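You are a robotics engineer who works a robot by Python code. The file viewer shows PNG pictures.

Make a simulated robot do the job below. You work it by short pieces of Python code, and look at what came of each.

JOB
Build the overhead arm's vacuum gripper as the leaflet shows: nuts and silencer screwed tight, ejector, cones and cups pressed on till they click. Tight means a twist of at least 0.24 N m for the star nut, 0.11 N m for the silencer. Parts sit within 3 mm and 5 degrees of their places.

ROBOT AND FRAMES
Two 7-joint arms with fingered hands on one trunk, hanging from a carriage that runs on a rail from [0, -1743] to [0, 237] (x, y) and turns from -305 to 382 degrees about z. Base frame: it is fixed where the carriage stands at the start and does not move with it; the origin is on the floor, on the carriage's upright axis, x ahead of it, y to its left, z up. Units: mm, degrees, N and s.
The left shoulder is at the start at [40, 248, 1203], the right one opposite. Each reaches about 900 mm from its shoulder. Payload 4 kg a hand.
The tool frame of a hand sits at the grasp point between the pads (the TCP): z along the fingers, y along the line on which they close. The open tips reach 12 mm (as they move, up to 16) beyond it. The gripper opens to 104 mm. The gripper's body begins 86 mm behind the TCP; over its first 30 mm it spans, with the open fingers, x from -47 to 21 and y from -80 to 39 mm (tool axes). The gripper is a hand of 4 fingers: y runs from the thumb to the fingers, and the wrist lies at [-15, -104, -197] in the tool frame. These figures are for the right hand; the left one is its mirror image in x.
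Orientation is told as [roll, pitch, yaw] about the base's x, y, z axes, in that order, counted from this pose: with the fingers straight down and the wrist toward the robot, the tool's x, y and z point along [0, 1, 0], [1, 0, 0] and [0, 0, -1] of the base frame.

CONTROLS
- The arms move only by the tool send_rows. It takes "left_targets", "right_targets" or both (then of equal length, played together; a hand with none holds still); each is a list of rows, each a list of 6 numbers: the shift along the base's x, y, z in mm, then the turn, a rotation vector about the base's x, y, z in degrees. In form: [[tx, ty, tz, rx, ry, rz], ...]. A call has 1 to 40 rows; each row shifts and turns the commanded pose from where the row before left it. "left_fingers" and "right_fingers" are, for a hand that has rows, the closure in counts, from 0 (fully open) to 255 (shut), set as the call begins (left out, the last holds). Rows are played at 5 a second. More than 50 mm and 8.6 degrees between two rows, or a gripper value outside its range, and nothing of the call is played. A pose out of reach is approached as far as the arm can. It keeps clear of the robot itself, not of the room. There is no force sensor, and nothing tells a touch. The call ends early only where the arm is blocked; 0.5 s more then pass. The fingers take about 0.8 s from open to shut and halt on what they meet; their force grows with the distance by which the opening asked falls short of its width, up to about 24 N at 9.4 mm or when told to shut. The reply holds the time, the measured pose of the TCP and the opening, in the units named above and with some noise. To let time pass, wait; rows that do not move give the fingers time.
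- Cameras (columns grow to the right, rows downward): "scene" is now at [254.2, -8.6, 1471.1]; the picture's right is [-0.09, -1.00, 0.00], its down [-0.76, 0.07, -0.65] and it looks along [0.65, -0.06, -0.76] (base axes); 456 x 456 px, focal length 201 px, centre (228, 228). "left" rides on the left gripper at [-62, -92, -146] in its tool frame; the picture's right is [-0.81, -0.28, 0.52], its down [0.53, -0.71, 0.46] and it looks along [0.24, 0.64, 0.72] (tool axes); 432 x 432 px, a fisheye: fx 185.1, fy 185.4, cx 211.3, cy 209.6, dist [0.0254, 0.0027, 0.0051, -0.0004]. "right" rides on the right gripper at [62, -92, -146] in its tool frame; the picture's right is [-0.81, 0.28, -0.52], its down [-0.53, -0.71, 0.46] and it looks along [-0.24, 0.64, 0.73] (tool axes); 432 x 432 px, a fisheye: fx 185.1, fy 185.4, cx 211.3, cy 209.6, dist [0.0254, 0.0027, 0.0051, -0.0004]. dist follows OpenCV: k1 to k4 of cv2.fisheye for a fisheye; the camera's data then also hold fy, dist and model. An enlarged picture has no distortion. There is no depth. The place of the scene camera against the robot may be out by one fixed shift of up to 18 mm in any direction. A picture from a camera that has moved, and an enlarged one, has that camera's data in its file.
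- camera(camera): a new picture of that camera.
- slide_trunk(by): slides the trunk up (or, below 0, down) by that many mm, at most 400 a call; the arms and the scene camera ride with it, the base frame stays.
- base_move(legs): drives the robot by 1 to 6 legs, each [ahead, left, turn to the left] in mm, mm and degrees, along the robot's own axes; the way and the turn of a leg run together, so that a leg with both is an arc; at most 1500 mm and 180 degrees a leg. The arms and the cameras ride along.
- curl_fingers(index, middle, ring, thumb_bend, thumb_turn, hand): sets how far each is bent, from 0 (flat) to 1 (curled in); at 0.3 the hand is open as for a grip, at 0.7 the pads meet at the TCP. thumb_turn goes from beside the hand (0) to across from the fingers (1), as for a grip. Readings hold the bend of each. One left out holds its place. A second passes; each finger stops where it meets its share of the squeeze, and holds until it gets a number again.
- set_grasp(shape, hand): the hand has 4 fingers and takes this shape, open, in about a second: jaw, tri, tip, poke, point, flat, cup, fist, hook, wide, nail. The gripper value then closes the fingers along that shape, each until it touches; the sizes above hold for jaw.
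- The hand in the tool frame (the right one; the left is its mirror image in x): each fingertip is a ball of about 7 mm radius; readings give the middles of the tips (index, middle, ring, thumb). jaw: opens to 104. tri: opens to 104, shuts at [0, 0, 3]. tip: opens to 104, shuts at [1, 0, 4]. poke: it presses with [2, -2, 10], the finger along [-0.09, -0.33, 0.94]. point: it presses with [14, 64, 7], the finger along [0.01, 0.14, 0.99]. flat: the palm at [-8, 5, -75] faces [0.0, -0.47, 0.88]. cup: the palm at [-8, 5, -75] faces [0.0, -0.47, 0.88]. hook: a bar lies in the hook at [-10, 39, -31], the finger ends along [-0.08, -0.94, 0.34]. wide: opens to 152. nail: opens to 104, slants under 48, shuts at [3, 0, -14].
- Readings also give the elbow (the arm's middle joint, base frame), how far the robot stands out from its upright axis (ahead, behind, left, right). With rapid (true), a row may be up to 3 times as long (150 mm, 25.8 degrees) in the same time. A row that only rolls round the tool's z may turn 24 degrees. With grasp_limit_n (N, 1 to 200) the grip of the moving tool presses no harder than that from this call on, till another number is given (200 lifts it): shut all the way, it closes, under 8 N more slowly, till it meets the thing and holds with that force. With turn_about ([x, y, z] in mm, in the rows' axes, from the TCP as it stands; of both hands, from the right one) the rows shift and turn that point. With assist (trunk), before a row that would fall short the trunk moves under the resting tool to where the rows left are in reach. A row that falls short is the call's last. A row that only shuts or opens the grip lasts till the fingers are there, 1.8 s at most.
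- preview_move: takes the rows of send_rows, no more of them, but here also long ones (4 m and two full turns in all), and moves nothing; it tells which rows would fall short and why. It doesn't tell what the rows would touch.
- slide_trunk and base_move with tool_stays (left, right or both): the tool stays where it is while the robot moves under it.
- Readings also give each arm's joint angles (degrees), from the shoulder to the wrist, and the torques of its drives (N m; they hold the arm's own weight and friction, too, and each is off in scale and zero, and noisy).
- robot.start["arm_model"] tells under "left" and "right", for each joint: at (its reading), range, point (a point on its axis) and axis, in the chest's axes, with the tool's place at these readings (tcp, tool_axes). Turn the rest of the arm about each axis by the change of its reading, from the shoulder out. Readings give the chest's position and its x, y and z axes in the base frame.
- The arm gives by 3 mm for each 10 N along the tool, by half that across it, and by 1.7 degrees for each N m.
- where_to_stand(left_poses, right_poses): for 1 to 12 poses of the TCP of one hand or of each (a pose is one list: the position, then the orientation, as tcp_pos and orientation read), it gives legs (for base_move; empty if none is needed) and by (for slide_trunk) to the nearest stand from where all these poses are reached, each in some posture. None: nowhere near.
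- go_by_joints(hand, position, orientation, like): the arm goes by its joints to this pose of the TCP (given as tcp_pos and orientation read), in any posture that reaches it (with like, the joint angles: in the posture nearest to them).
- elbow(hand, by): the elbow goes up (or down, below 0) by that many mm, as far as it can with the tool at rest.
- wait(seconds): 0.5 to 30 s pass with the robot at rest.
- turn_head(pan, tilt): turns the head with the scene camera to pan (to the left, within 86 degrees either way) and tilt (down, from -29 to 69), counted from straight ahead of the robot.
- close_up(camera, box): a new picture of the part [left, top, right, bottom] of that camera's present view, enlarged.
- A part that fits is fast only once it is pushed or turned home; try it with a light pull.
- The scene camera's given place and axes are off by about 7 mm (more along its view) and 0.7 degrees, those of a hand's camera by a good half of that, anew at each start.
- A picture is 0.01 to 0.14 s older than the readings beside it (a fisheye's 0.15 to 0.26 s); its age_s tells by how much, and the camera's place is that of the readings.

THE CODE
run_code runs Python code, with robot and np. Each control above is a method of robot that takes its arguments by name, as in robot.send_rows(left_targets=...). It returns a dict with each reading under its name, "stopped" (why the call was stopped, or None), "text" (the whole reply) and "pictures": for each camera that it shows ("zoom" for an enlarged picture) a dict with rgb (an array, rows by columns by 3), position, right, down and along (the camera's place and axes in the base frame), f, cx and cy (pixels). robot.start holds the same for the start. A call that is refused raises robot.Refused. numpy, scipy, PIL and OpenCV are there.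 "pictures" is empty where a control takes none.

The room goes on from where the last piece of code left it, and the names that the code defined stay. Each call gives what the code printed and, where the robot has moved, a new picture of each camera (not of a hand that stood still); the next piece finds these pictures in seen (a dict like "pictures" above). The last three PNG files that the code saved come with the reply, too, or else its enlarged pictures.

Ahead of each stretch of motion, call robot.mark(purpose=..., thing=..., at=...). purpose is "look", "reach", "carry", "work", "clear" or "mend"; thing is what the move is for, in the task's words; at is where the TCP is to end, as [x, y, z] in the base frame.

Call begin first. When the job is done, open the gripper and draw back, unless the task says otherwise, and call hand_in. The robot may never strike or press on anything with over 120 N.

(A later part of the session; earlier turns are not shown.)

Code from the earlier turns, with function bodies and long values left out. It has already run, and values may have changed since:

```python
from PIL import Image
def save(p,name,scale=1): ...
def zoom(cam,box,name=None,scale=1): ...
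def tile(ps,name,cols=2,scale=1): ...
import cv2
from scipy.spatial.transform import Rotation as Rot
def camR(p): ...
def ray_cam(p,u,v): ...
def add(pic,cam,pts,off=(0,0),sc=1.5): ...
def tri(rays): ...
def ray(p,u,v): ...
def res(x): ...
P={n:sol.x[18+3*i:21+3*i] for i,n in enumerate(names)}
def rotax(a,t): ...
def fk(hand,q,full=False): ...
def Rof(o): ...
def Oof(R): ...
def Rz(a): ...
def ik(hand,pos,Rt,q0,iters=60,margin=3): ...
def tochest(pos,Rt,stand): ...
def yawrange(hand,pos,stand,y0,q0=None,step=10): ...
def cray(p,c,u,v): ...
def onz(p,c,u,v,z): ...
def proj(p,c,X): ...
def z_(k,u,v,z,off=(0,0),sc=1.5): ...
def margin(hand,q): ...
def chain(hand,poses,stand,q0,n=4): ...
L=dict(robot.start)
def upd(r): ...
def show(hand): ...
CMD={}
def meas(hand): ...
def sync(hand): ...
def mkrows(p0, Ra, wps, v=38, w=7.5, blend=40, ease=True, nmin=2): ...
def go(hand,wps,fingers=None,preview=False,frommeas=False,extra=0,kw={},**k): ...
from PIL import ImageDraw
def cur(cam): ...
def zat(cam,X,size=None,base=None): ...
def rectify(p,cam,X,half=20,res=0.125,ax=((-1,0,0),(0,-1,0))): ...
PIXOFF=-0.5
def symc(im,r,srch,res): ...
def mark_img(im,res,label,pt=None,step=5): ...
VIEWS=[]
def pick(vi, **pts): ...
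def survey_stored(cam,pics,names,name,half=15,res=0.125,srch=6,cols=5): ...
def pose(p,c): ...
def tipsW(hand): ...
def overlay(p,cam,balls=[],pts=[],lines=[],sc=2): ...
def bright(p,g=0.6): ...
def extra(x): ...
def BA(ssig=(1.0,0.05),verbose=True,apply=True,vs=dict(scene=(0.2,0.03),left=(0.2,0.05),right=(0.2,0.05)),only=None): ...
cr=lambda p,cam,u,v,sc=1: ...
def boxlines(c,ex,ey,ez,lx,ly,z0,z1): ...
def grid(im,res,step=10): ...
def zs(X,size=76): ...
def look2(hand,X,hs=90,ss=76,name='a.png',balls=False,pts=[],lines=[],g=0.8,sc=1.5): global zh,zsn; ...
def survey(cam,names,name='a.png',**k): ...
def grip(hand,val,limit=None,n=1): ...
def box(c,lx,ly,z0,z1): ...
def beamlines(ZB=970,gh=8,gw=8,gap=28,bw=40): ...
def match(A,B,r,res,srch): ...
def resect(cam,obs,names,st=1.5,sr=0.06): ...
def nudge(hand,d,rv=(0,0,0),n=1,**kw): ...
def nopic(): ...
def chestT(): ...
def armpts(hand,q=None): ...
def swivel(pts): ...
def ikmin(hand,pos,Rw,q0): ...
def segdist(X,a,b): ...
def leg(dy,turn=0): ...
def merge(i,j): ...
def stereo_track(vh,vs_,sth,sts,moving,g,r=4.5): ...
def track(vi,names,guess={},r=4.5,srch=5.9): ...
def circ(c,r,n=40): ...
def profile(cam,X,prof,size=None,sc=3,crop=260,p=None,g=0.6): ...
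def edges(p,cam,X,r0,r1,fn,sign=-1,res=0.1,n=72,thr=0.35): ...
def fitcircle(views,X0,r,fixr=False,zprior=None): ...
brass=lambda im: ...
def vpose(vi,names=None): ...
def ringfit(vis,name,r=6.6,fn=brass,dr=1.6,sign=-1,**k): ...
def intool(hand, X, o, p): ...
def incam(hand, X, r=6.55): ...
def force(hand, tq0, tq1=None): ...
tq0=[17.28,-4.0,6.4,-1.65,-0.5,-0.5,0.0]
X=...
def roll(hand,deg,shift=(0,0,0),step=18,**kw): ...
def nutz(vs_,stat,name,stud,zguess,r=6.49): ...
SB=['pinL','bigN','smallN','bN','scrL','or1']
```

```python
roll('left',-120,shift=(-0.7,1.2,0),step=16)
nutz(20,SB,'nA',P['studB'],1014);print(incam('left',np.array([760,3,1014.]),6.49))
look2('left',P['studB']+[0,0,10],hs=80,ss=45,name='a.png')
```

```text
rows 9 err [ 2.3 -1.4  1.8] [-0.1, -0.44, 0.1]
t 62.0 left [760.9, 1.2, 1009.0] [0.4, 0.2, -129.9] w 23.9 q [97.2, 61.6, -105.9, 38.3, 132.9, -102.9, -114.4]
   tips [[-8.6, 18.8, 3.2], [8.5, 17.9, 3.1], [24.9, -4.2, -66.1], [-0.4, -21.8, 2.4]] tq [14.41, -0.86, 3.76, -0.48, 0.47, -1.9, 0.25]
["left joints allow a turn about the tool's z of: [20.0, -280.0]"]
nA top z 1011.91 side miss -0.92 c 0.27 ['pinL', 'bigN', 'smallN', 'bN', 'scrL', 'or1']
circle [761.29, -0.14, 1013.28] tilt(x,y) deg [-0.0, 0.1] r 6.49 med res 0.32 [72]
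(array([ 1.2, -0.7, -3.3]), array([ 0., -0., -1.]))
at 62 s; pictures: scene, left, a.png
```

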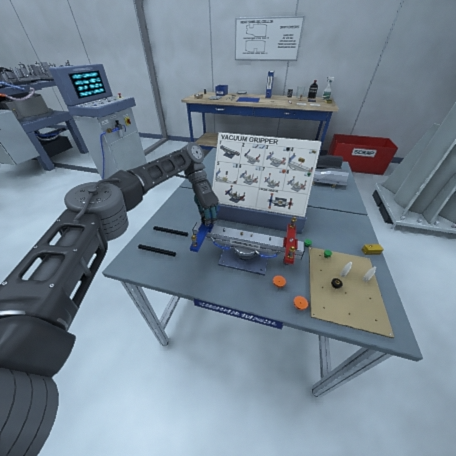

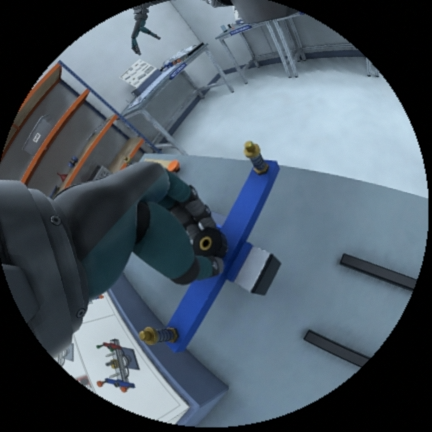

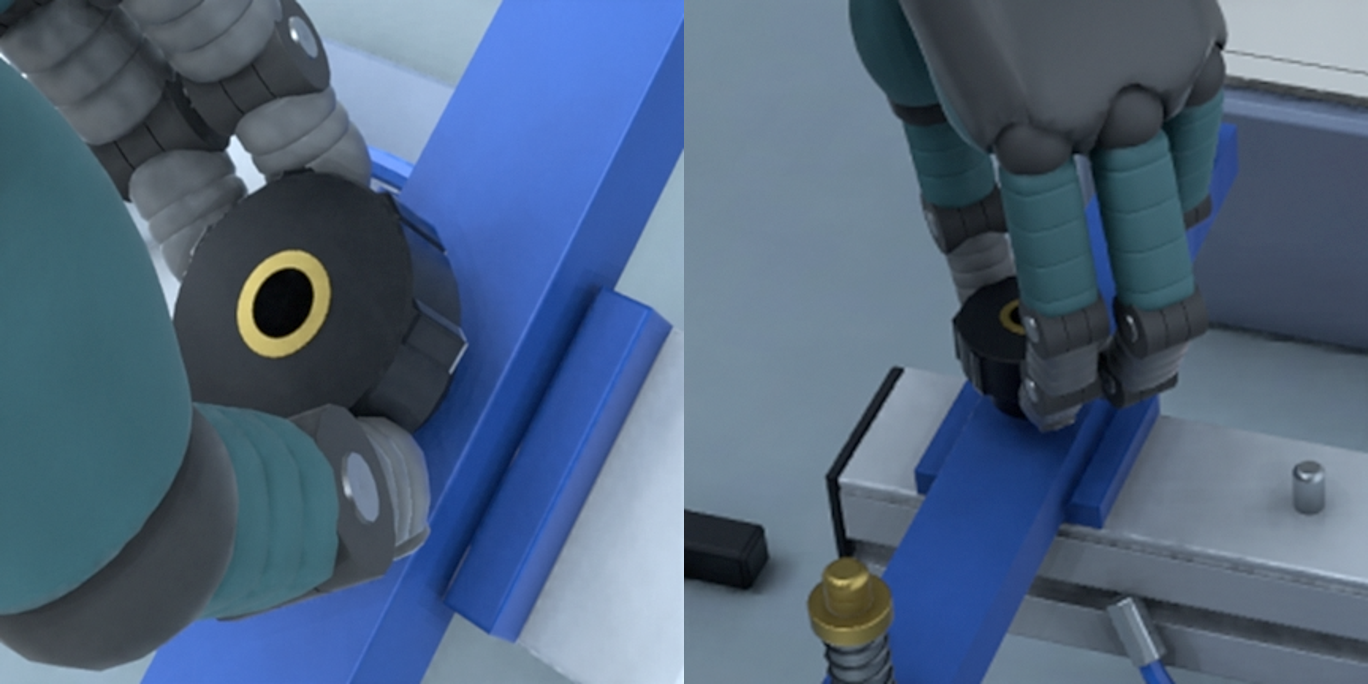

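```python
nudge('left',[0,0,2.0])
grip('left',140)
roll('left',255,shift=(0.6,-1.0,1.2),step=23)
nutz(20,SB,'nA',P['studB'],1013.5);print(incam('left',np.array([760,3,1013.5]),6.49))
look2('left',P['studB']+[0,0,10],hs=80,ss=45,name='a.png')
```

```text
err [ 2.1 -1.3  0. ] [0.13, -0.63, -0.0]
t 62.3 left [760.7, 1.3, 1009.2] [0.4, 0.5, -130.0] w 23.8 q [97.2, 61.7, -105.9, 38.4, 132.7, -102.9, -114.3]
   tips [[-8.6, 18.8, 3.2], [8.5, 17.9, 3.1], [24.9, -4.2, -66.1], [-0.4, -21.8, 2.4]] tq [15.59, -0.61, 3.81, -0.38, 0.59, -2.37, 0.34]
t 63.5 left [757.2, 2.1, 1008.8] [-0.1, 0.3, -130.3] w 47.8 q [97.3, 62.0, -105.9, 39.1, 132.6, -103.0, -114.1]
   tips [[-9.6, 30.7, 3.4], [9.4, 30.5, 3.6], [24.8, -7.5, -56.1], [0.2, -32.3, 2.6]] tq [16.51, -2.58, 4.97, -1.46, 0.55, -0.32, 0.02]
rows 13 err [-0.4 -0.5  0.6] [-0.27, -0.31, -0.1]
t 66.8 left [758.8, 1.1, 1011.0] [-0.1, 0.4, 124.9] w 47.8 q [106.4, 52.5, -121.4, 53.2, 94.8, -115.4, 156.0]
   tips [[-9.6, 30.7, 3.4], [7.7, 31.7, 4.5], [25.6, -7.4, -55.5], [0.2, -32.3, 2.6]] tq [18.32, -4.08, 5.18, -2.74, -0.29, -0.49, 0.03]
["left joints allow a turn about the tool's z of: [270.0, -20.0]"]
nA top z 1018.99 side miss 2.70 c 0.54 ['pinL', 'bigN', 'smallN', 'bN', 'or1']
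circle [757.26, 0.32, 1014.73] tilt(x,y) deg [0.4, -0.5] r 6.49 med res 0.56 [72]
(array([-0.5, -0.7, -3.5]), array([-0., -0., -1.]))
at 67 s; pictures: scene, left, a.png
```

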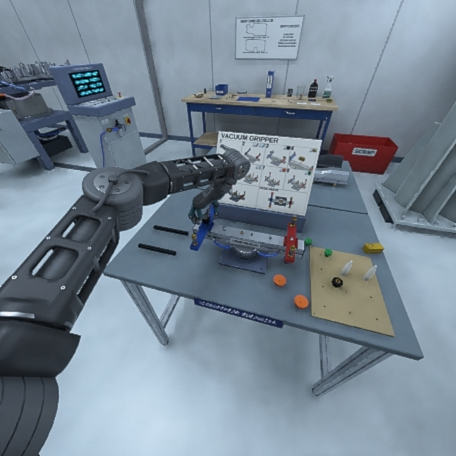

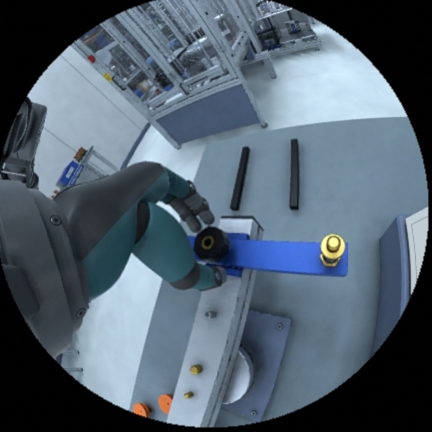

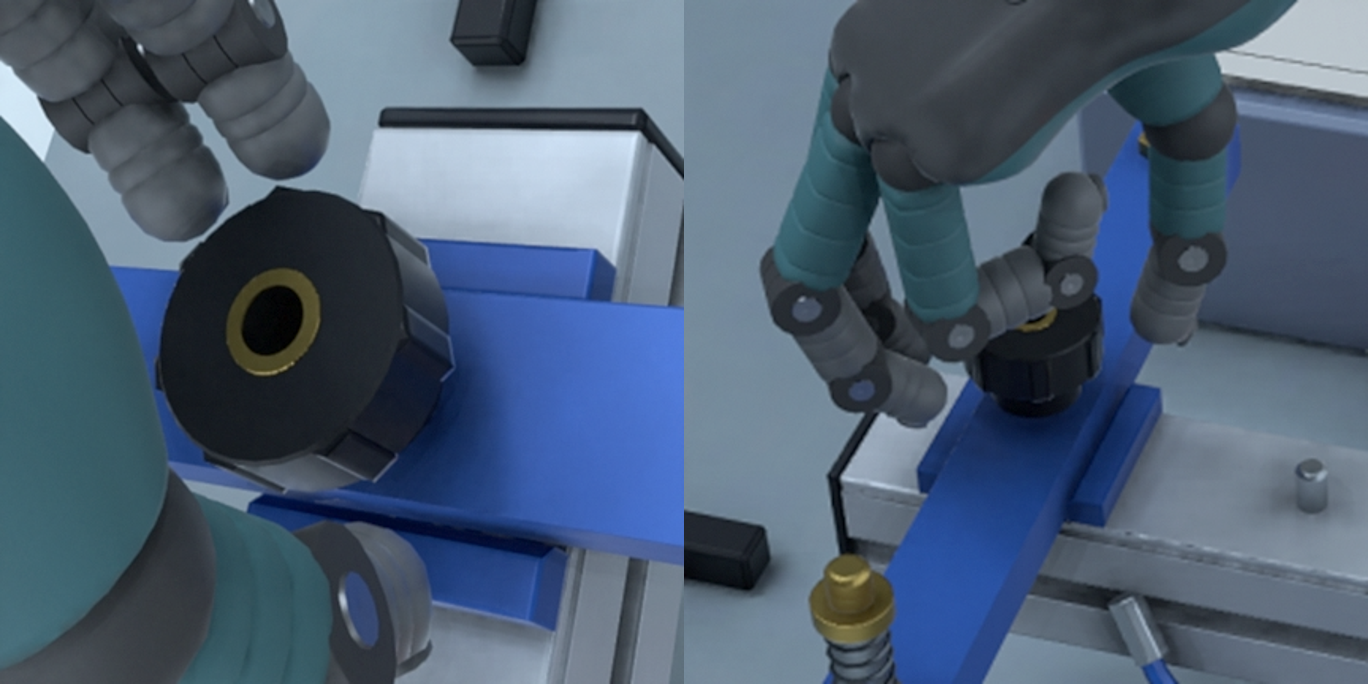

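```python
def sideview(cam,X,o=None,R=None,p=None,half=25,res=0.1,g=0.55,r=0,lab=''):
    # picture on the upright plane that faces the camera and passes r in front of X
    p=p or (zs(X) if cam=='scene' else zat(cam,X))
    if o is None:o,R=pose(p,cam)
    h=np.r_[(X-o)[:2],0];h/=np.linalg.norm(h);rt=np.cross(h,[0,0,1]);Xp=X-h*r
    n=int(2*half/res);gr=(np.arange(n)-(n-1)/2)*res;a,b=np.meshgrid(gr,gr,indexing='ij')
    W=Xp-a.reshape(-1,1)*np.array([0,0,1.])+b.reshape(-1,1)*rt
    q=(W-o)@R;uv=np.c_[p['f']*q[:,0]/q[:,2]+p['cx'],p['f']*q[:,1]/q[:,2]+p['cy']].astype('float32').reshape(n,n,2)+PIXOFF
    im=cv2.remap(bright(p,g)['rgb'],uv[...,0],uv[...,1],cv2.INTER_CUBIC)
    I=Image.fromarray(im);d=ImageDraw.Draw(I);c=(n-1)/2
    for z in range(int(X[2]-half)+1,int(X[2]+half)+1):
        y=c-(z-X[2])/res;l=10 if z%5==0 else 3
        d.line([(c-l,y),(c+l,y)],fill=(255,255,0))
        if z%5==0:d.text((c+14,y-5),str(z),fill=(255,255,0))
    d.text((5,5),lab,fill=(255,255,255))
    return np.array(I)
def scenepose(vi,stat):
    os_=track(vi,stat,r=6);ks=[k for k in stat if os_[k][4]>0.93]
    return resect('scene',os_,ks,st=0.4,sr=0.06)[:2]
o,R=scenepose(20,SB);X0=np.array([*P['studB'][:2],1000.])
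tile([sideview('scene',X0,o,R,r=17,lab='head'),sideview('scene',X0,o,R,r=10,lab='hub')],'a.png',2)
```

```text
at 67 s; pictures: a.png
```

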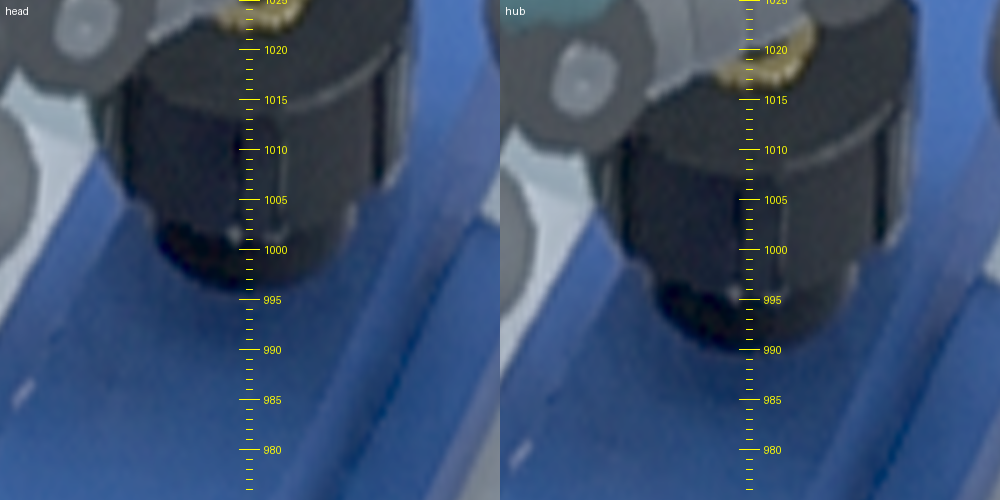

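```python
def yawof(R): return np.degrees(np.arctan2(R[1,1],R[0,1]))
YAW={'left':125.}
def stroke(hand,y1,tab,dz=0,step=18,quiet=True,**kw):
    y0=YAW[hand];deg=y1-y0;n=max(1,int(np.ceil(abs(deg)/step)));wt=np.ones(n)
    if n>=4: wt=np.r_[0.5,np.ones(n-1),0.5]
    s=np.r_[0,np.cumsum(wt)/wt.sum()];ys=y0+deg*s;tb=np.array(sorted(tab));p0=CMD[hand][0]
    xy=np.c_[np.interp(ys,tb[:,0],tb[:,1]),np.interp(ys,tb[:,0],tb[:,2])]
    xy+=np.outer(np.clip(1-s*4,0,1),p0[:2]-xy[0])
    pos=np.c_[xy,p0[2]+dz*s];rows=np.c_[np.diff(pos,axis=0),np.zeros((len(s)-1,2)),np.diff(ys)].tolist()
    r=upd(robot.send_rows(**{hand+'_targets':rows},**kw));CMD[hand]=(pos[-1],Rz(deg)@CMD[hand][1]);YAW[hand]=y1
    p,R=meas(hand);ex=[l for l in r['text'].split('\n') if not any(l.startswith(x) for x in ('t:','left_','right_','trunk t','robot x','stands','chest','head'))]
    print('yaw',y1,'cmd',pos[-1],'err',p-pos[-1],np.round(Rot.from_matrix(R@CMD[hand][1].T).as_rotvec(degrees=True),2).tolist(),'tq',L[hand+'_joint torques'],'w',L[hand+'_grip_width'],ex)
    return r
def fing(hand,val,limit=None):
    kw={} if limit is None else dict(grasp_limit_n=limit)
    r=upd(robot.send_rows(**{hand+'_targets':[[0.]*6],hand+'_fingers':int(val)},**kw))
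    print('fingers',val,'err',meas(hand)[0]-CMD[hand][0],'w',L[hand+'_grip_width'],'tq',L[hand+'_joint torques'],'tips',[L[hand+'_fingertips'][i] for i in(0,1,3)]);return r
def handcrop(hand,X,size=72,g=0.7,sc=1):
    n=432;base=cur(hand);u,v=(211,245)
    p=zoom(hand,[u-size//2,v-size//2,u+size//2,v+size//2]);return bright(p,g)['rgb']
TABB=[(125,759.3,2.0),(-10,760.5,3.0),(-130,761.3,1.5)]
ref=sideview('scene',X0,o,R,r=10)
fing('left',255);h0=handcrop('left',0)
stroke('left',-130,TABB,dz=-1.5);h1=handcrop('left',0)
fing('left',140)
stroke('left',125,TABB,dz=0.3,step=23)
o,R=scenepose(20,SB);now=sideview('scene',X0,o,R,r=10)
tile([ref,now],'a.png',2);tile([h0,h1],'b.png',2)
```

```text
fingers 255 err [-0.5 -0.4  0.1] w 27.9 tq [18.86, -4.24, 4.99, -2.69, -0.39, -0.47, -0.03] tips [[-9.4, 21.4, 3.7], [8.7, 18.9, 4.1], [0.6, -23.1, 2.6]]
yaw -130 cmd [ 761.3    1.5 1008.9] err [ 1.5 -2.2 -0. ] [-0.18, -0.37, 0.2] tq [15.36, -2.77, 3.68, -1.8, 0.46, -1.47, 0.17] w 22.9 ["left joints allow a turn about the tool's z of: [20.0, -280.0]"]
fingers 140 err [-0.7  0.8  0.2] w 47.4 tq [16.39, -2.93, 4.72, -1.81, 0.59, -0.24, 0.04] tips [[-7.7, 29.2, 3.8], [7.8, 30.9, 2.6], [0.3, -31.6, 3.2]]
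yaw 125 cmd [ 759.3    2.  1009.2] err [-1.1 -1.3 -1.5] [-0.19, -0.25, 0.1] tq [19.06, -3.08, 5.33, -2.23, -0.47, -0.64, -0.03] w 47.3 ["left joints allow a turn about the tool's z of: [270.0, -20.0]"]
at 76 s; pictures: scene, a.png, b.png
```

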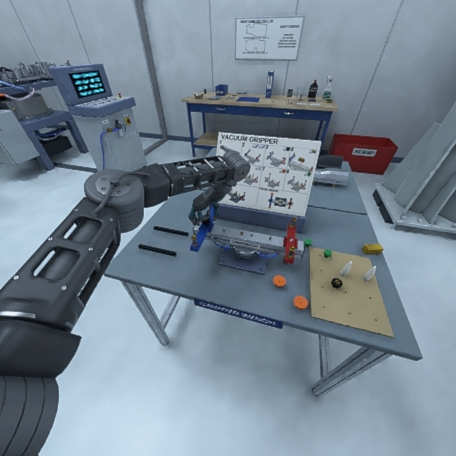

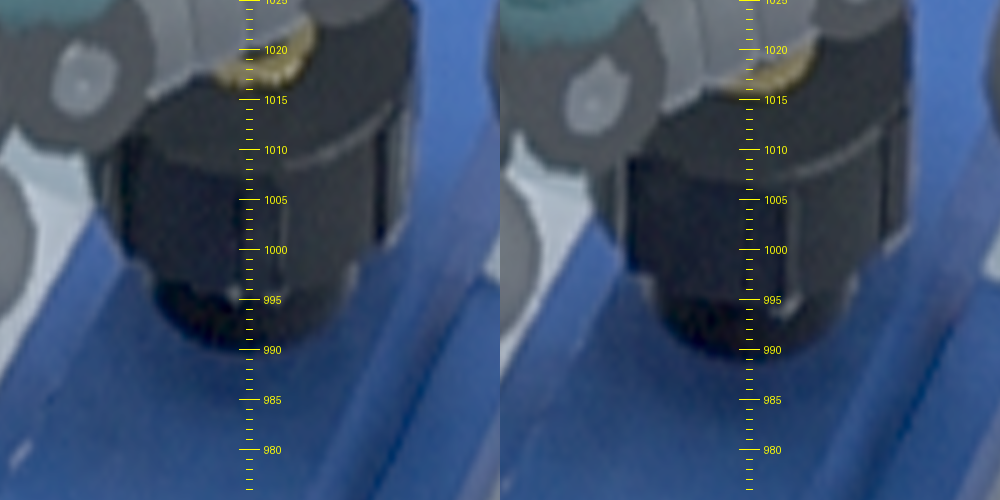

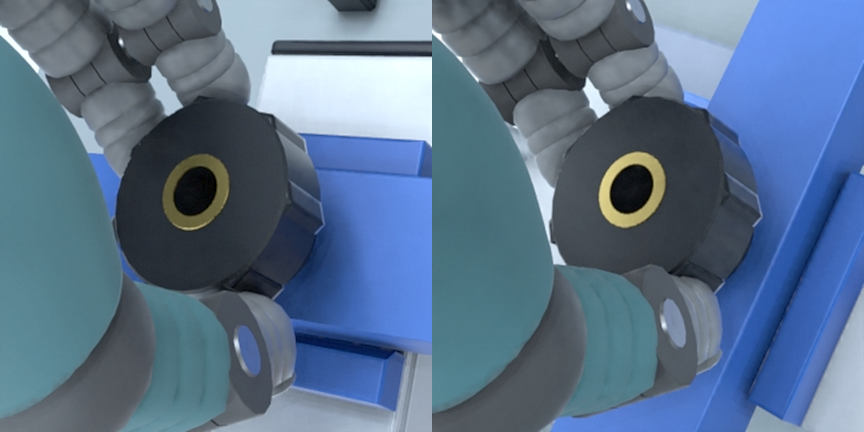

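```python
def ribphase(hand,X):
    # angle of the nut's ribs in the tool's axes, from the outline of its top face
    p=zat(hand,X);im=rectify(p,hand,X,15);a,b,c=symc(im,9,6,0.125);X=X+[-a,-b,0]
    Rt=meas(hand)[1]
    return rectify(bright(p,0.6),hand,X,22,0.2,ax=(-Rt[:,1],-Rt[:,0] if hand=='left' else -Rt[:,0]))
Xn=np.array([760.1,3,1012.8])
print(incam('left',Xn,6.49)[0])
fing('left',255);h0=ribphase('left',Xn)
stroke('left',-135,TABB,dz=-1.0);h1=ribphase('left',Xn);print(incam('left',Xn,6.49)[0])
fing('left',140);print(incam('left',Xn,6.49)[0])
tile([h0,h1],'b.png',2,1.5)
```

```text
circle [756.72, -0.45, 1012.13] tilt(x,y) deg [0.4, -0.6] r 6.49 med res 0.57 [72]
[ 0.2 -0.3 -4. ]
fingers 255 err [-0.7 -1.3 -1.7] w 27.6 tq [18.99, -4.49, 5.07, -2.46, -0.2, -0.68, -0.04] tips [[-9.4, 20.4, 4.9], [9.7, 19.4, 3.8], [0.0, -20.6, 2.6]]
yaw -135 cmd [ 761.3    1.5 1008.2] err [ 0.3 -1.  -1.2] [0.07, -0.64, -0.1] tq [15.82, -2.56, 3.51, -1.82, 0.48, -0.85, -0.01] w 23.1 ["left joints allow a turn about the tool's z of: [10.0, -280.0]"]
circle [761.85, 0.32, 1012.36] tilt(x,y) deg [-0.4, 0.3] r 6.49 med res 0.35 [72]
[ 0.3 -0.3 -3.6]
fingers 140 err [-0.8 -1.7 -0.7] w 47.4 tq [17.64, -2.75, 4.05, -2.34, 0.51, -0.4, 0.0] tips [[-9.0, 30.3, 4.2], [8.8, 30.6, 2.5], [0.6, -32.1, 3.7]]
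circle [761.38, 0.41, 1012.47] tilt(x,y) deg [0.2, 0.3] r 6.49 med res 0.33 [72]
[ 0.9 -2.  -5.1]
at 82 s; pictures: scene, left, b.png
```

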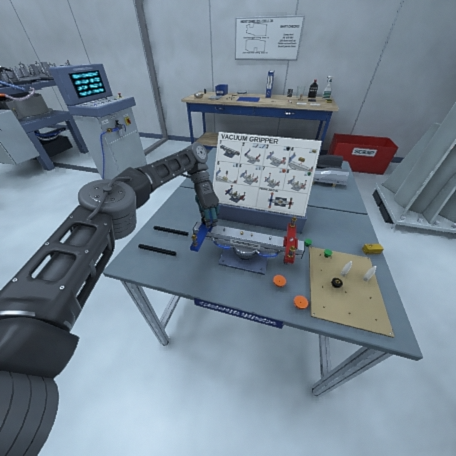

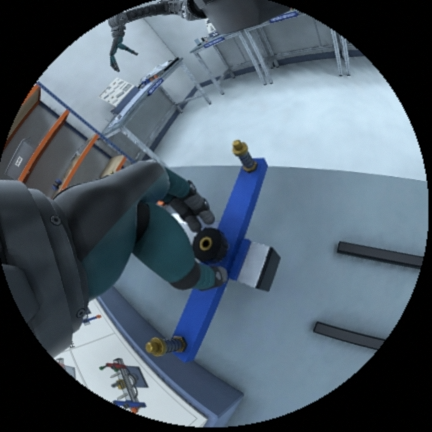

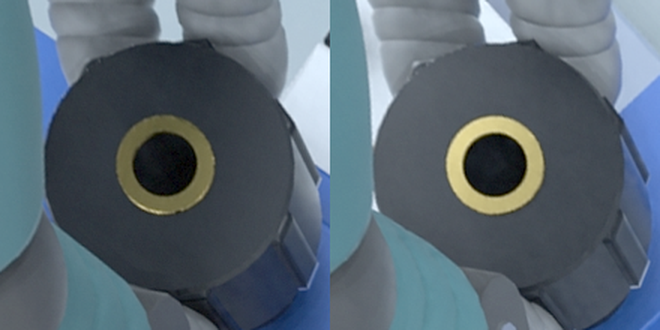

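```python
TABB=[(130,759.3,2.0),(-10,760.5,3.0),(-135,762.3,2.0)]
stroke('left',130,TABB,dz=0.3,step=23)
o,R=scenepose(20,SB);now1=sideview('scene',X0,o,R,r=10)
Xn[2]=1012
fing('left',255);h0=ribphase('left',Xn)
stroke('left',-135,TABB,dz=-1.0);h1=ribphase('left',Xn)
tile([h0,h1],'b.png',2,1.5);tile([now,now1],'a.png',2)
```

```text
yaw 130 cmd [ 759.3    2.  1008.5] err [ 0.5 -0.7 -2.2] [-0.46, -0.39, 0.6] tq [18.91, -3.21, 5.02, -2.25, -0.42, -0.63, -0.01] w 47.4 ["left joints allow a turn about the tool's z of: [280.0, -20.0]"]
fingers 255 err [ 0.4 -0.2 -2.2] w 28.4 tq [18.88, -3.91, 4.84, -2.68, -0.24, -0.45, -0.04] tips [[-8.5, 21.8, 3.9], [9.0, 20.2, 3.4], [0.0, -22.9, 3.0]]
yaw -135 cmd [ 762.3    2.  1007.5] err [ 0.4 -2.8 -1.7] [-0.0, -0.14, -0.3] tq [17.29, -1.65, 3.77, -2.53, 0.47, -0.76, 0.03] w 23.4 ["left joints allow a turn about the tool's z of: [10.0, -280.0]"]
at 91 s; pictures: scene, left, b.png, a.png
```

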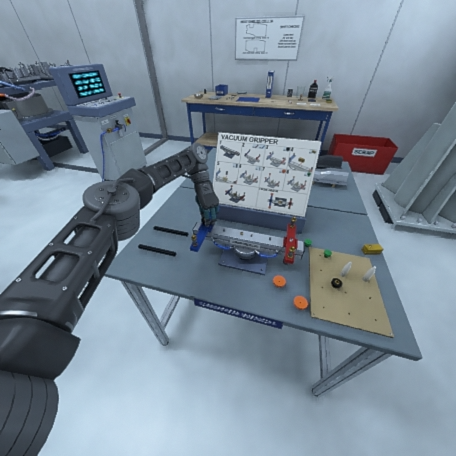

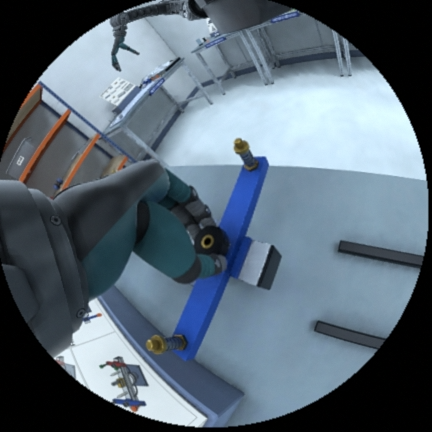

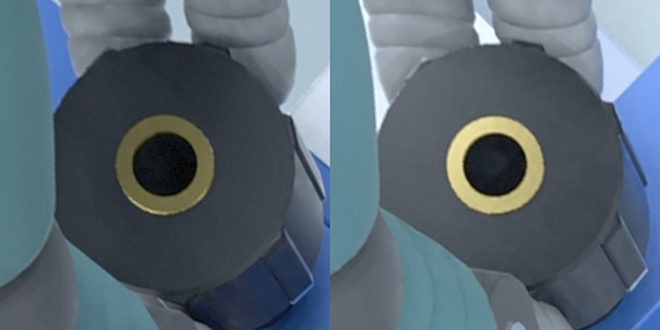

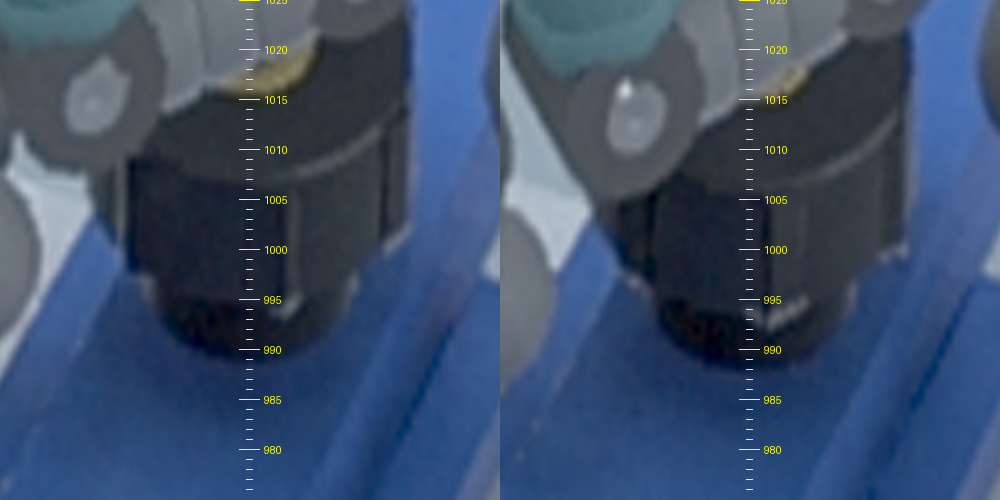

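```python
fing('left',140)
stroke('left',130,TABB,dz=0.8,step=23)
o,R=scenepose(20,SB);now2=sideview('scene',X0,o,R,r=10)
Xn[2]=1011.2
fing('left',255);hs=[ribphase('left',Xn)]
for y in (0,-135):
    stroke('left',y,TABB,dz=-0.4);hs.append(ribphase('left',Xn))
    if L['left_joint torques'][6]<-0.2: break
tile(hs,'b.png',3,1.5);tile([now1,now2],'a.png',2)
```

```text
fingers 140 err [ 0.8 -1.8 -1.5] w 48.3 tq [17.6, -2.31, 3.92, -2.1, 0.5, -0.39, -0.05] tips [[-7.9, 31.2, 4.4], [9.8, 30.7, 3.1], [-1.5, -31.9, 2.8]]
yaw 130 cmd [ 759.3    2.  1008.3] err [-0.1 -0.8 -1.6] [-0.32, -0.4, 0.0] tq [19.47, -3.19, 4.51, -2.73, -0.29, -0.54, 0.0] w 47.6 ["left joints allow a turn about the tool's z of: [280.0, -20.0]"]
fingers 255 err [-1.2 -0.9 -1.8] w 28.8 tq [19.42, -4.68, 4.92, -2.86, -0.17, -0.42, -0.05] tips [[-8.8, 20.0, 3.6], [9.4, 19.9, 3.3], [-0.1, -22.1, 2.1]]
yaw 0 cmd [ 760.4    2.9 1007.9] err [-0.8  0.1 -1.8] [0.1, 0.2, -0.2] tq [11.32, -10.57, 9.23, 1.61, 0.11, 1.68, 0.15] w 23.6 ["left joints allow a turn about the tool's z of: [140.0, -150.0]"]
yaw -135 cmd [ 762.3    2.  1007.5] err [-0.8 -2.1 -1.1] [0.07, -0.07, -0.1] tq [17.8, -2.01, 3.97, -1.79, 0.88, -0.49, 0.0] w 23.1 ["left joints allow a turn about the tool's z of: [10.0, -280.0]"]
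at 101 s; pictures: scene, b.png, a.png
```

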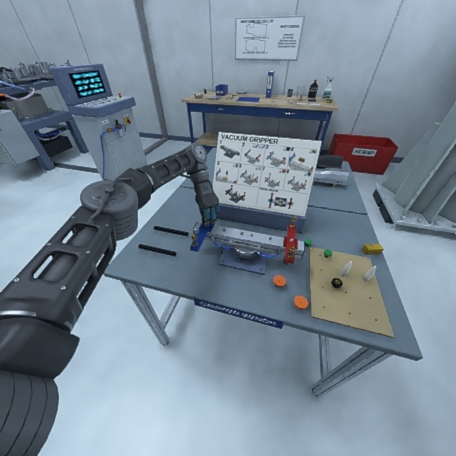

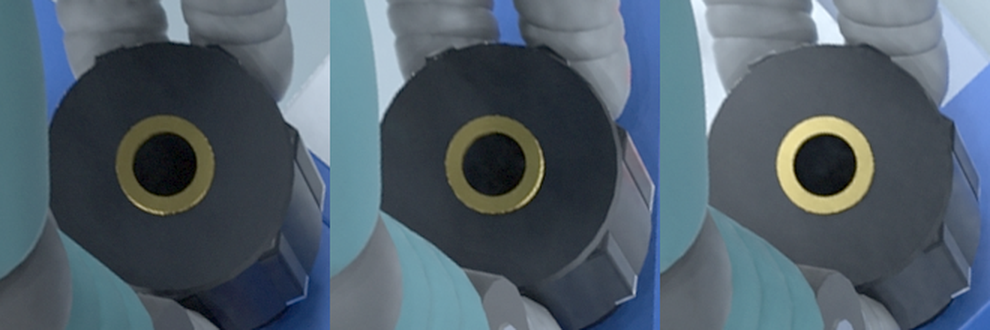

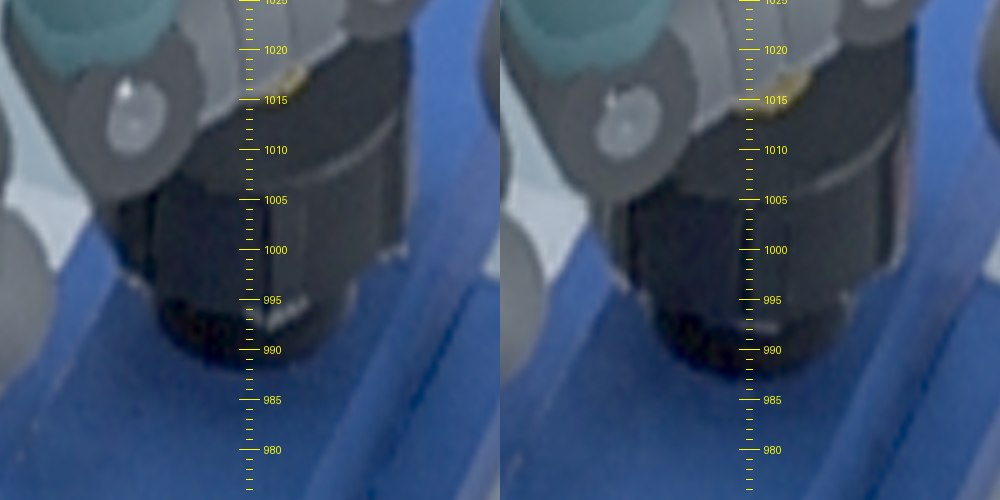

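```python
fing('left',140)
stroke('left',130,TABB,dz=0.2,step=23)
o,R=scenepose(20,SB);now3=sideview('scene',X0,o,R,r=10)
Xn[2]=1010.4
fing('left',255);hs=[ribphase('left',Xn)]
for y in (60,10,-35):
    stroke('left',y,TABB,dz=-0.1);hs.append(ribphase('left',Xn))
    if L['left_joint torques'][6]<-0.2: break
tile(hs,'b.png',4,1.4);tile([now2,now3],'a.png',2)
```

```text
fingers 140 err [-0.8 -1.7 -1.1] w 47.5 tq [17.32, -2.08, 3.8, -2.03, 0.49, -0.39, 0.02] tips [[-8.3, 30.9, 4.0], [8.1, 30.9, 4.5], [0.7, -31.8, 3.0]]
yaw 130 cmd [ 759.3    2.  1007.7] err [-1.9 -2.2 -1.7] [-0.23, -0.19, -0.1] tq [18.28, -3.98, 4.47, -3.05, -0.42, -0.53, -0.02] w 47.8 ["left joints allow a turn about the tool's z of: [280.0, -20.0]"]
fingers 255 err [-1.9 -2.  -2.2] w 27.4 tq [19.1, -4.5, 4.81, -3.06, -0.33, -0.51, -0.03] tips [[-8.5, 19.4, 3.6], [8.6, 19.5, 3.3], [0.3, -22.3, 3.2]]
yaw 60 cmd [ 759.9    2.5 1007.6] err [-2.5  0.8 -2. ] [-0.04, 0.14, -0.5] tq [16.17, -8.99, 9.21, -1.14, -0.79, 1.19, 0.12] w 22.8 ["left joints allow a turn about the tool's z of: [210.0, -90.0]"]
yaw 10 cmd [ 760.3    2.9 1007.5] err [-0.8  1.3 -2.2] [0.21, -0.06, -0.5] tq [12.62, -10.05, 10.22, 2.6, 0.2, 1.47, 0.09] w 22.9 ["left joints allow a turn about the tool's z of: [150.0, -140.0]"]
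yaw -35 cmd [ 760.9    2.8 1007.4] err [ 0.2  0.8 -2.3] [0.43, -0.43, -0.1] tq [11.55, -9.72, 10.14, 2.42, 1.36, 1.03, 0.16] w 22.5 ["left joints allow a turn about the tool's z of: [110.0, -180.0]"]
at 110 s; pictures: scene, left, b.png, a.png
```

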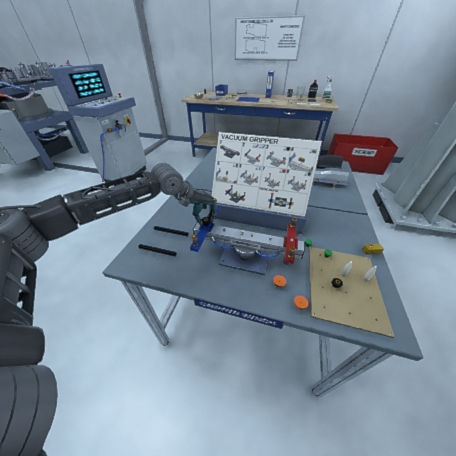

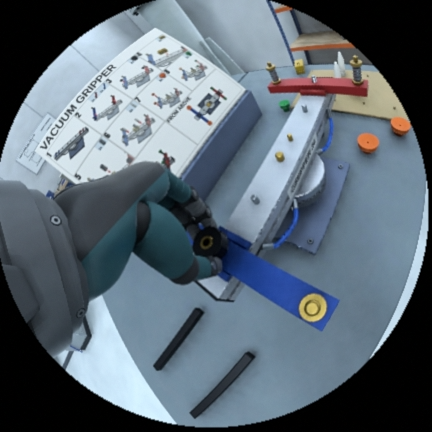

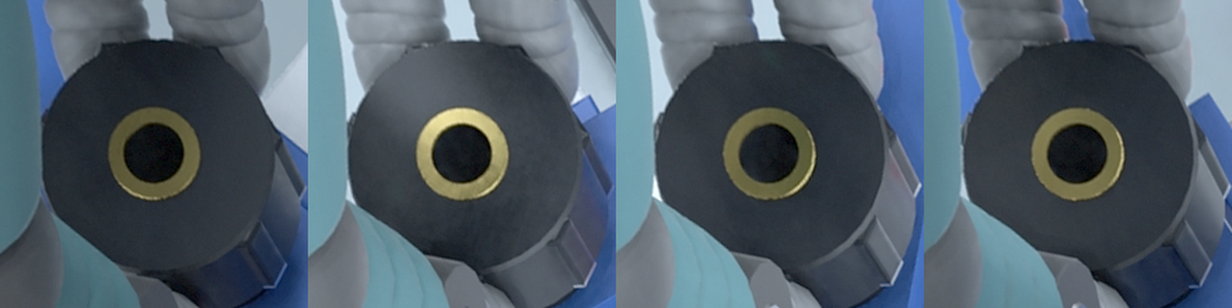

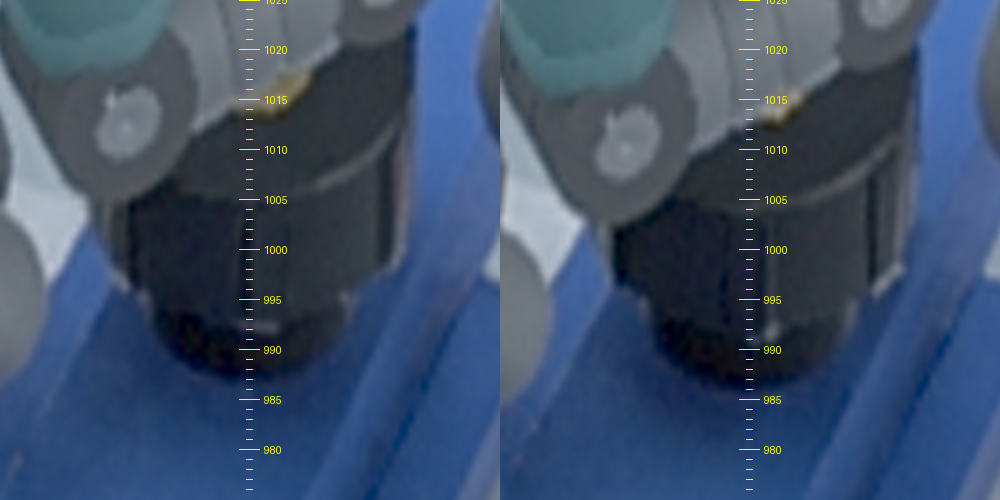

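```python
hs=hs[-1:]
for y in (-70,-105,-138):
    stroke('left',y,TABB,dz=0);hs.append(ribphase('left',Xn))
    if L['left_joint torques'][6]<-0.2: break
tile(hs,'b.png',4,1.4)
```

```text
yaw -70 cmd [ 761.4    2.5 1007.4] err [ 1.4  1.7 -2. ] [0.52, -0.56, -0.2] tq [12.26, -8.98, 8.98, 1.35, 1.74, -0.34, 0.16] w 22.3 ["left joints allow a turn about the tool's z of: [70.0, -220.0]"]
yaw -105 cmd [ 761.9    2.2 1007.4] err [ 1.6 -0.9 -2.2] [0.21, -0.78, -0.0] tq [15.04, -4.66, 7.13, -0.62, 1.18, -1.39, 0.08] w 22.2 ["left joints allow a turn about the tool's z of: [40.0, -250.0]"]
yaw -138 cmd [ 762.3    2.  1007.4] err [ 0.3 -3.7 -1.9] [-0.16, -0.42, 0.3] tq [18.27, -0.38, 2.95, -2.43, -0.03, -2.87, 0.07] w 21.7 ["left joints allow a turn about the tool's z of: [10.0, -290.0]"]
at 113 s; pictures: scene, left, b.png
```

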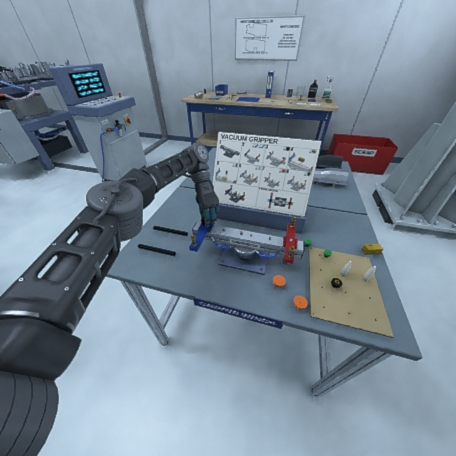

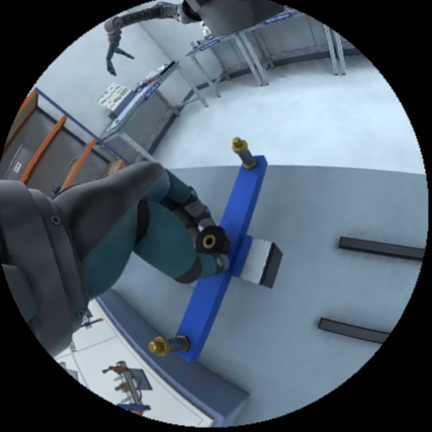

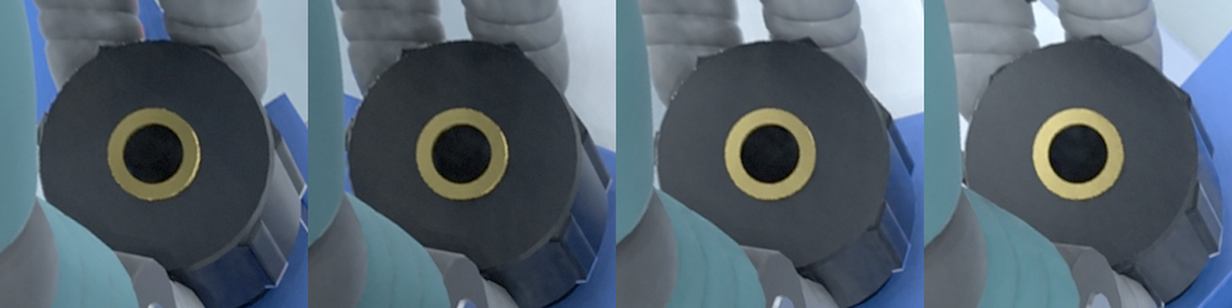

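```python
def wrench(hand,tq0,tq1=None,at=None,sig=(0.5,0.5,0.35,0.35,0.1,0.1,0.04),msig=0.1):
    # what the hand exerts on the part at point 'at': force N, moment N m (base axes)
    pts,axs=armpts(hand);p=meas(hand)[0] if at is None else at
    J=np.hstack([np.cross(axs,p-pts)/1000,axs]);w=1/np.array(sig)
    d=np.array(tq1 if tq1 is not None else L[hand+'_joint torques'])-np.array(tq0)
    A=np.vstack([J*w[:,None],np.diag([.03,.03,.03,1/msig,1/msig,0.5])]);b=np.r_[d*w,np.zeros(6)]
    x=np.linalg.lstsq(A,b,rcond=None)[0];sd=np.sqrt(np.diag(np.linalg.inv(A.T@A)))
    print('F',x[:3],'M',np.round(x[3:],2).tolist(),'sd Fz %.1f Mz %.2f'%(sd[2],sd[5]));return x
wrench('left',[17.5,-2.3,3.9,-2.1,0.5,-0.39,0.0])
print(L['left_fingertips']);print(incam('left',Xn,6.49))
look2('left',P['studB']+[0,0,10],hs=80,ss=45,name='a.png')
```

```text
F [-7.7  5.2  5.3] M [0.03, 0.0, -0.43] sd Fz 0.8 Mz 0.07
[[-6.6, 20.6, 4.2], [10.2, 13.5, 2.6], [24.5, -5.0, -66.3], [-6.0, -20.5, 2.2]]
circle [761.18, 1.15, 1009.48] tilt(x,y) deg [-0.1, 0.5] r 6.49 med res 0.36 [72]
(array([-2.2, -0.1, -2.8]), array([ 0., -0., -1.]))
at 113 s; pictures: a.png
```

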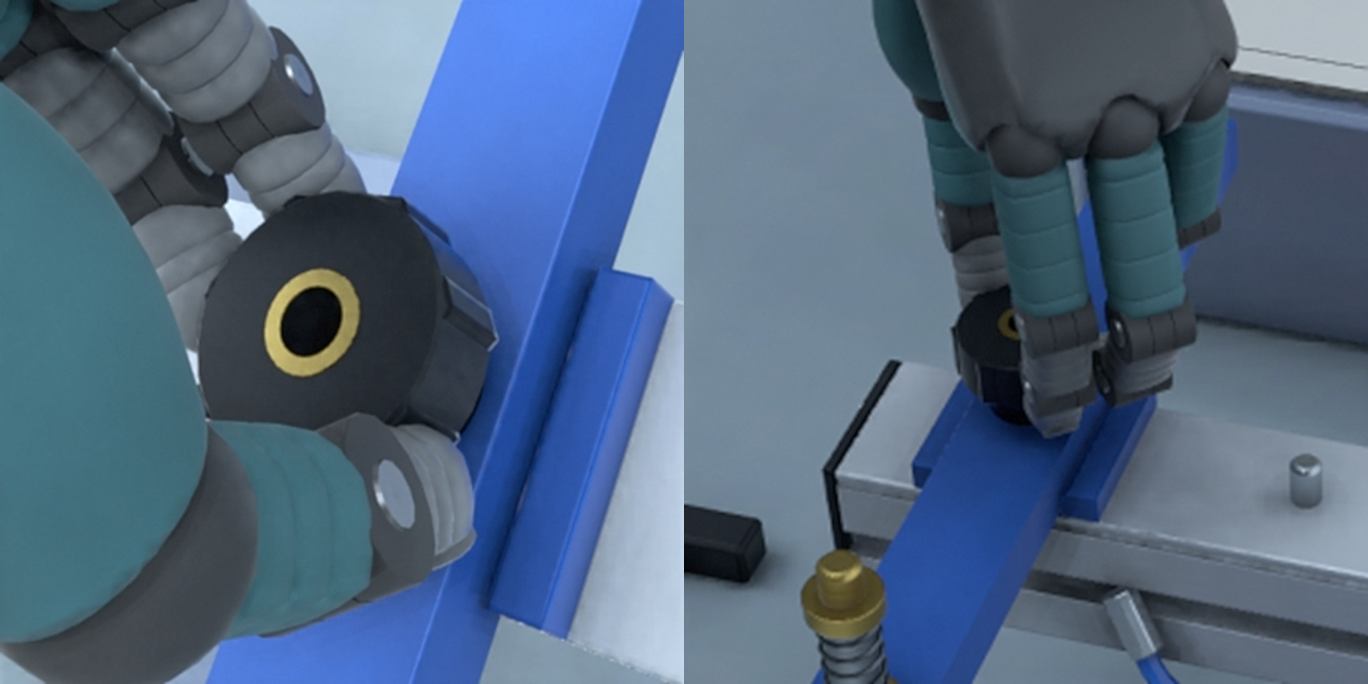

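```python
def tqavg(hand,n=2):
    a=[L[hand+'_joint torques']]
    for _ in range(n): upd(robot.wait(seconds=0.5));a.append(L[hand+'_joint torques'])
    return np.mean(a,0)
t1=tqavg('left');print(np.round(t1,2).tolist())
robot.mark(purpose='clear',thing='star nut',at=[760,3,1060])
fing('left',135)
t0_=tqavg('left');print(np.round(t0_,2).tolist())
wrench('left',t0_,t1,at=np.array([761.2,1.2,1003]),sig=(0.5,0.5,0.35,0.35,0.08,0.08,0.03))
hs.append(ribphase('left',Xn));tile(hs[-2:],'b.png',2,1.4)
```

```text
[18.49, -0.49, 3.29, -2.04, 0.19, -2.53, 0.03]
fingers 135 err [-1.4 -1.6  0.7] w 49.5 tq [17.66, -2.6, 3.53, -2.14, 0.49, -0.39, 0.01] tips [[-8.9, 32.3, 4.1], [9.0, 31.9, 2.7], [0.3, -32.8, 2.7]]
[17.71, -2.19, 3.54, -2.22, 0.48, -0.39, -0.01]
F [-6.8  3.8  4.9] M [0.0, -0.0, -0.4] sd Fz 0.8 Mz 0.06
at 116 s; pictures: scene, left, b.png
```

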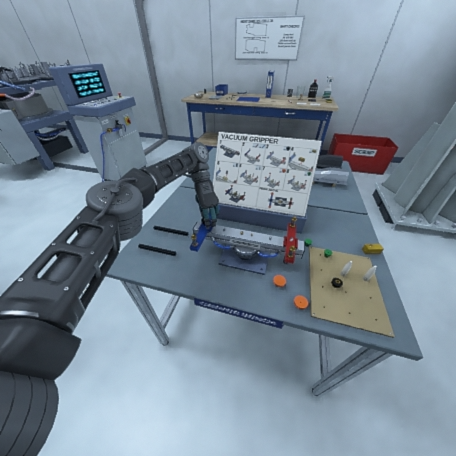

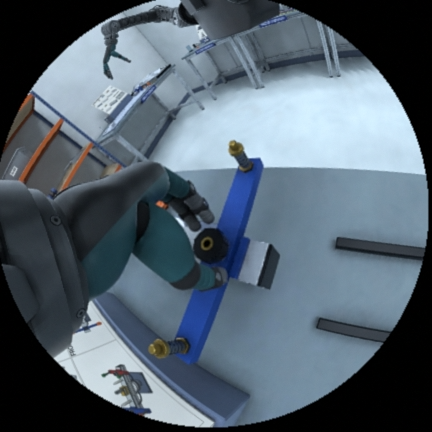

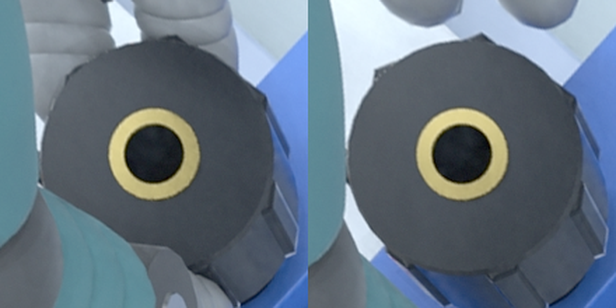

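```python
Xe=P['ejN'].copy()
z=zs(Xe+[5,-10,-15]);zr=zat('right',Xe+[5,-10,-15]);zl=VIEWS[14]['pics']['ejN'][0]
Xt=np.array([Xe[0],Xe[1]-10,882.])
ims=[mark_img(rectify(bright(p,0.7),c_,Xt,55,0.25),0.25,c_,step=10) for p,c_ in((z,'scene'),(zr,'right'),(zl,'left'))]
tile(ims,'a.png',3)
o,R=scenepose(20,SB)
ims=[sideview('scene',np.array([*P['cone1'][:2],895.]),o,R,half=45,res=0.2,lab='cone'),sideview('right',np.array([*P['cone1'][:2],895.]),half=45,res=0.2),sideview('scene',np.array([*P['gr2'][:2],870.]),o,R,half=22.5,res=0.1,lab='green')]
tile(ims,'b.png',3)
tile([profile('left',P['gr1']-[0,0,10],[(14.5,874)],p=VIEWS[13]['pics']['gr1'][0],sc=3,crop=220),profile('left',P['or1']-[0,0,10],[(21.5,874.5)],p=VIEWS[6]['pics']['or1'][0],sc=4,crop=220),profile('right',P['or2']-[0,0,10],[(21.5,874.5)],sc=4,crop=220)],'c.png',3)
```

```text
at 116 s; pictures: a.png, b.png, c.png
```

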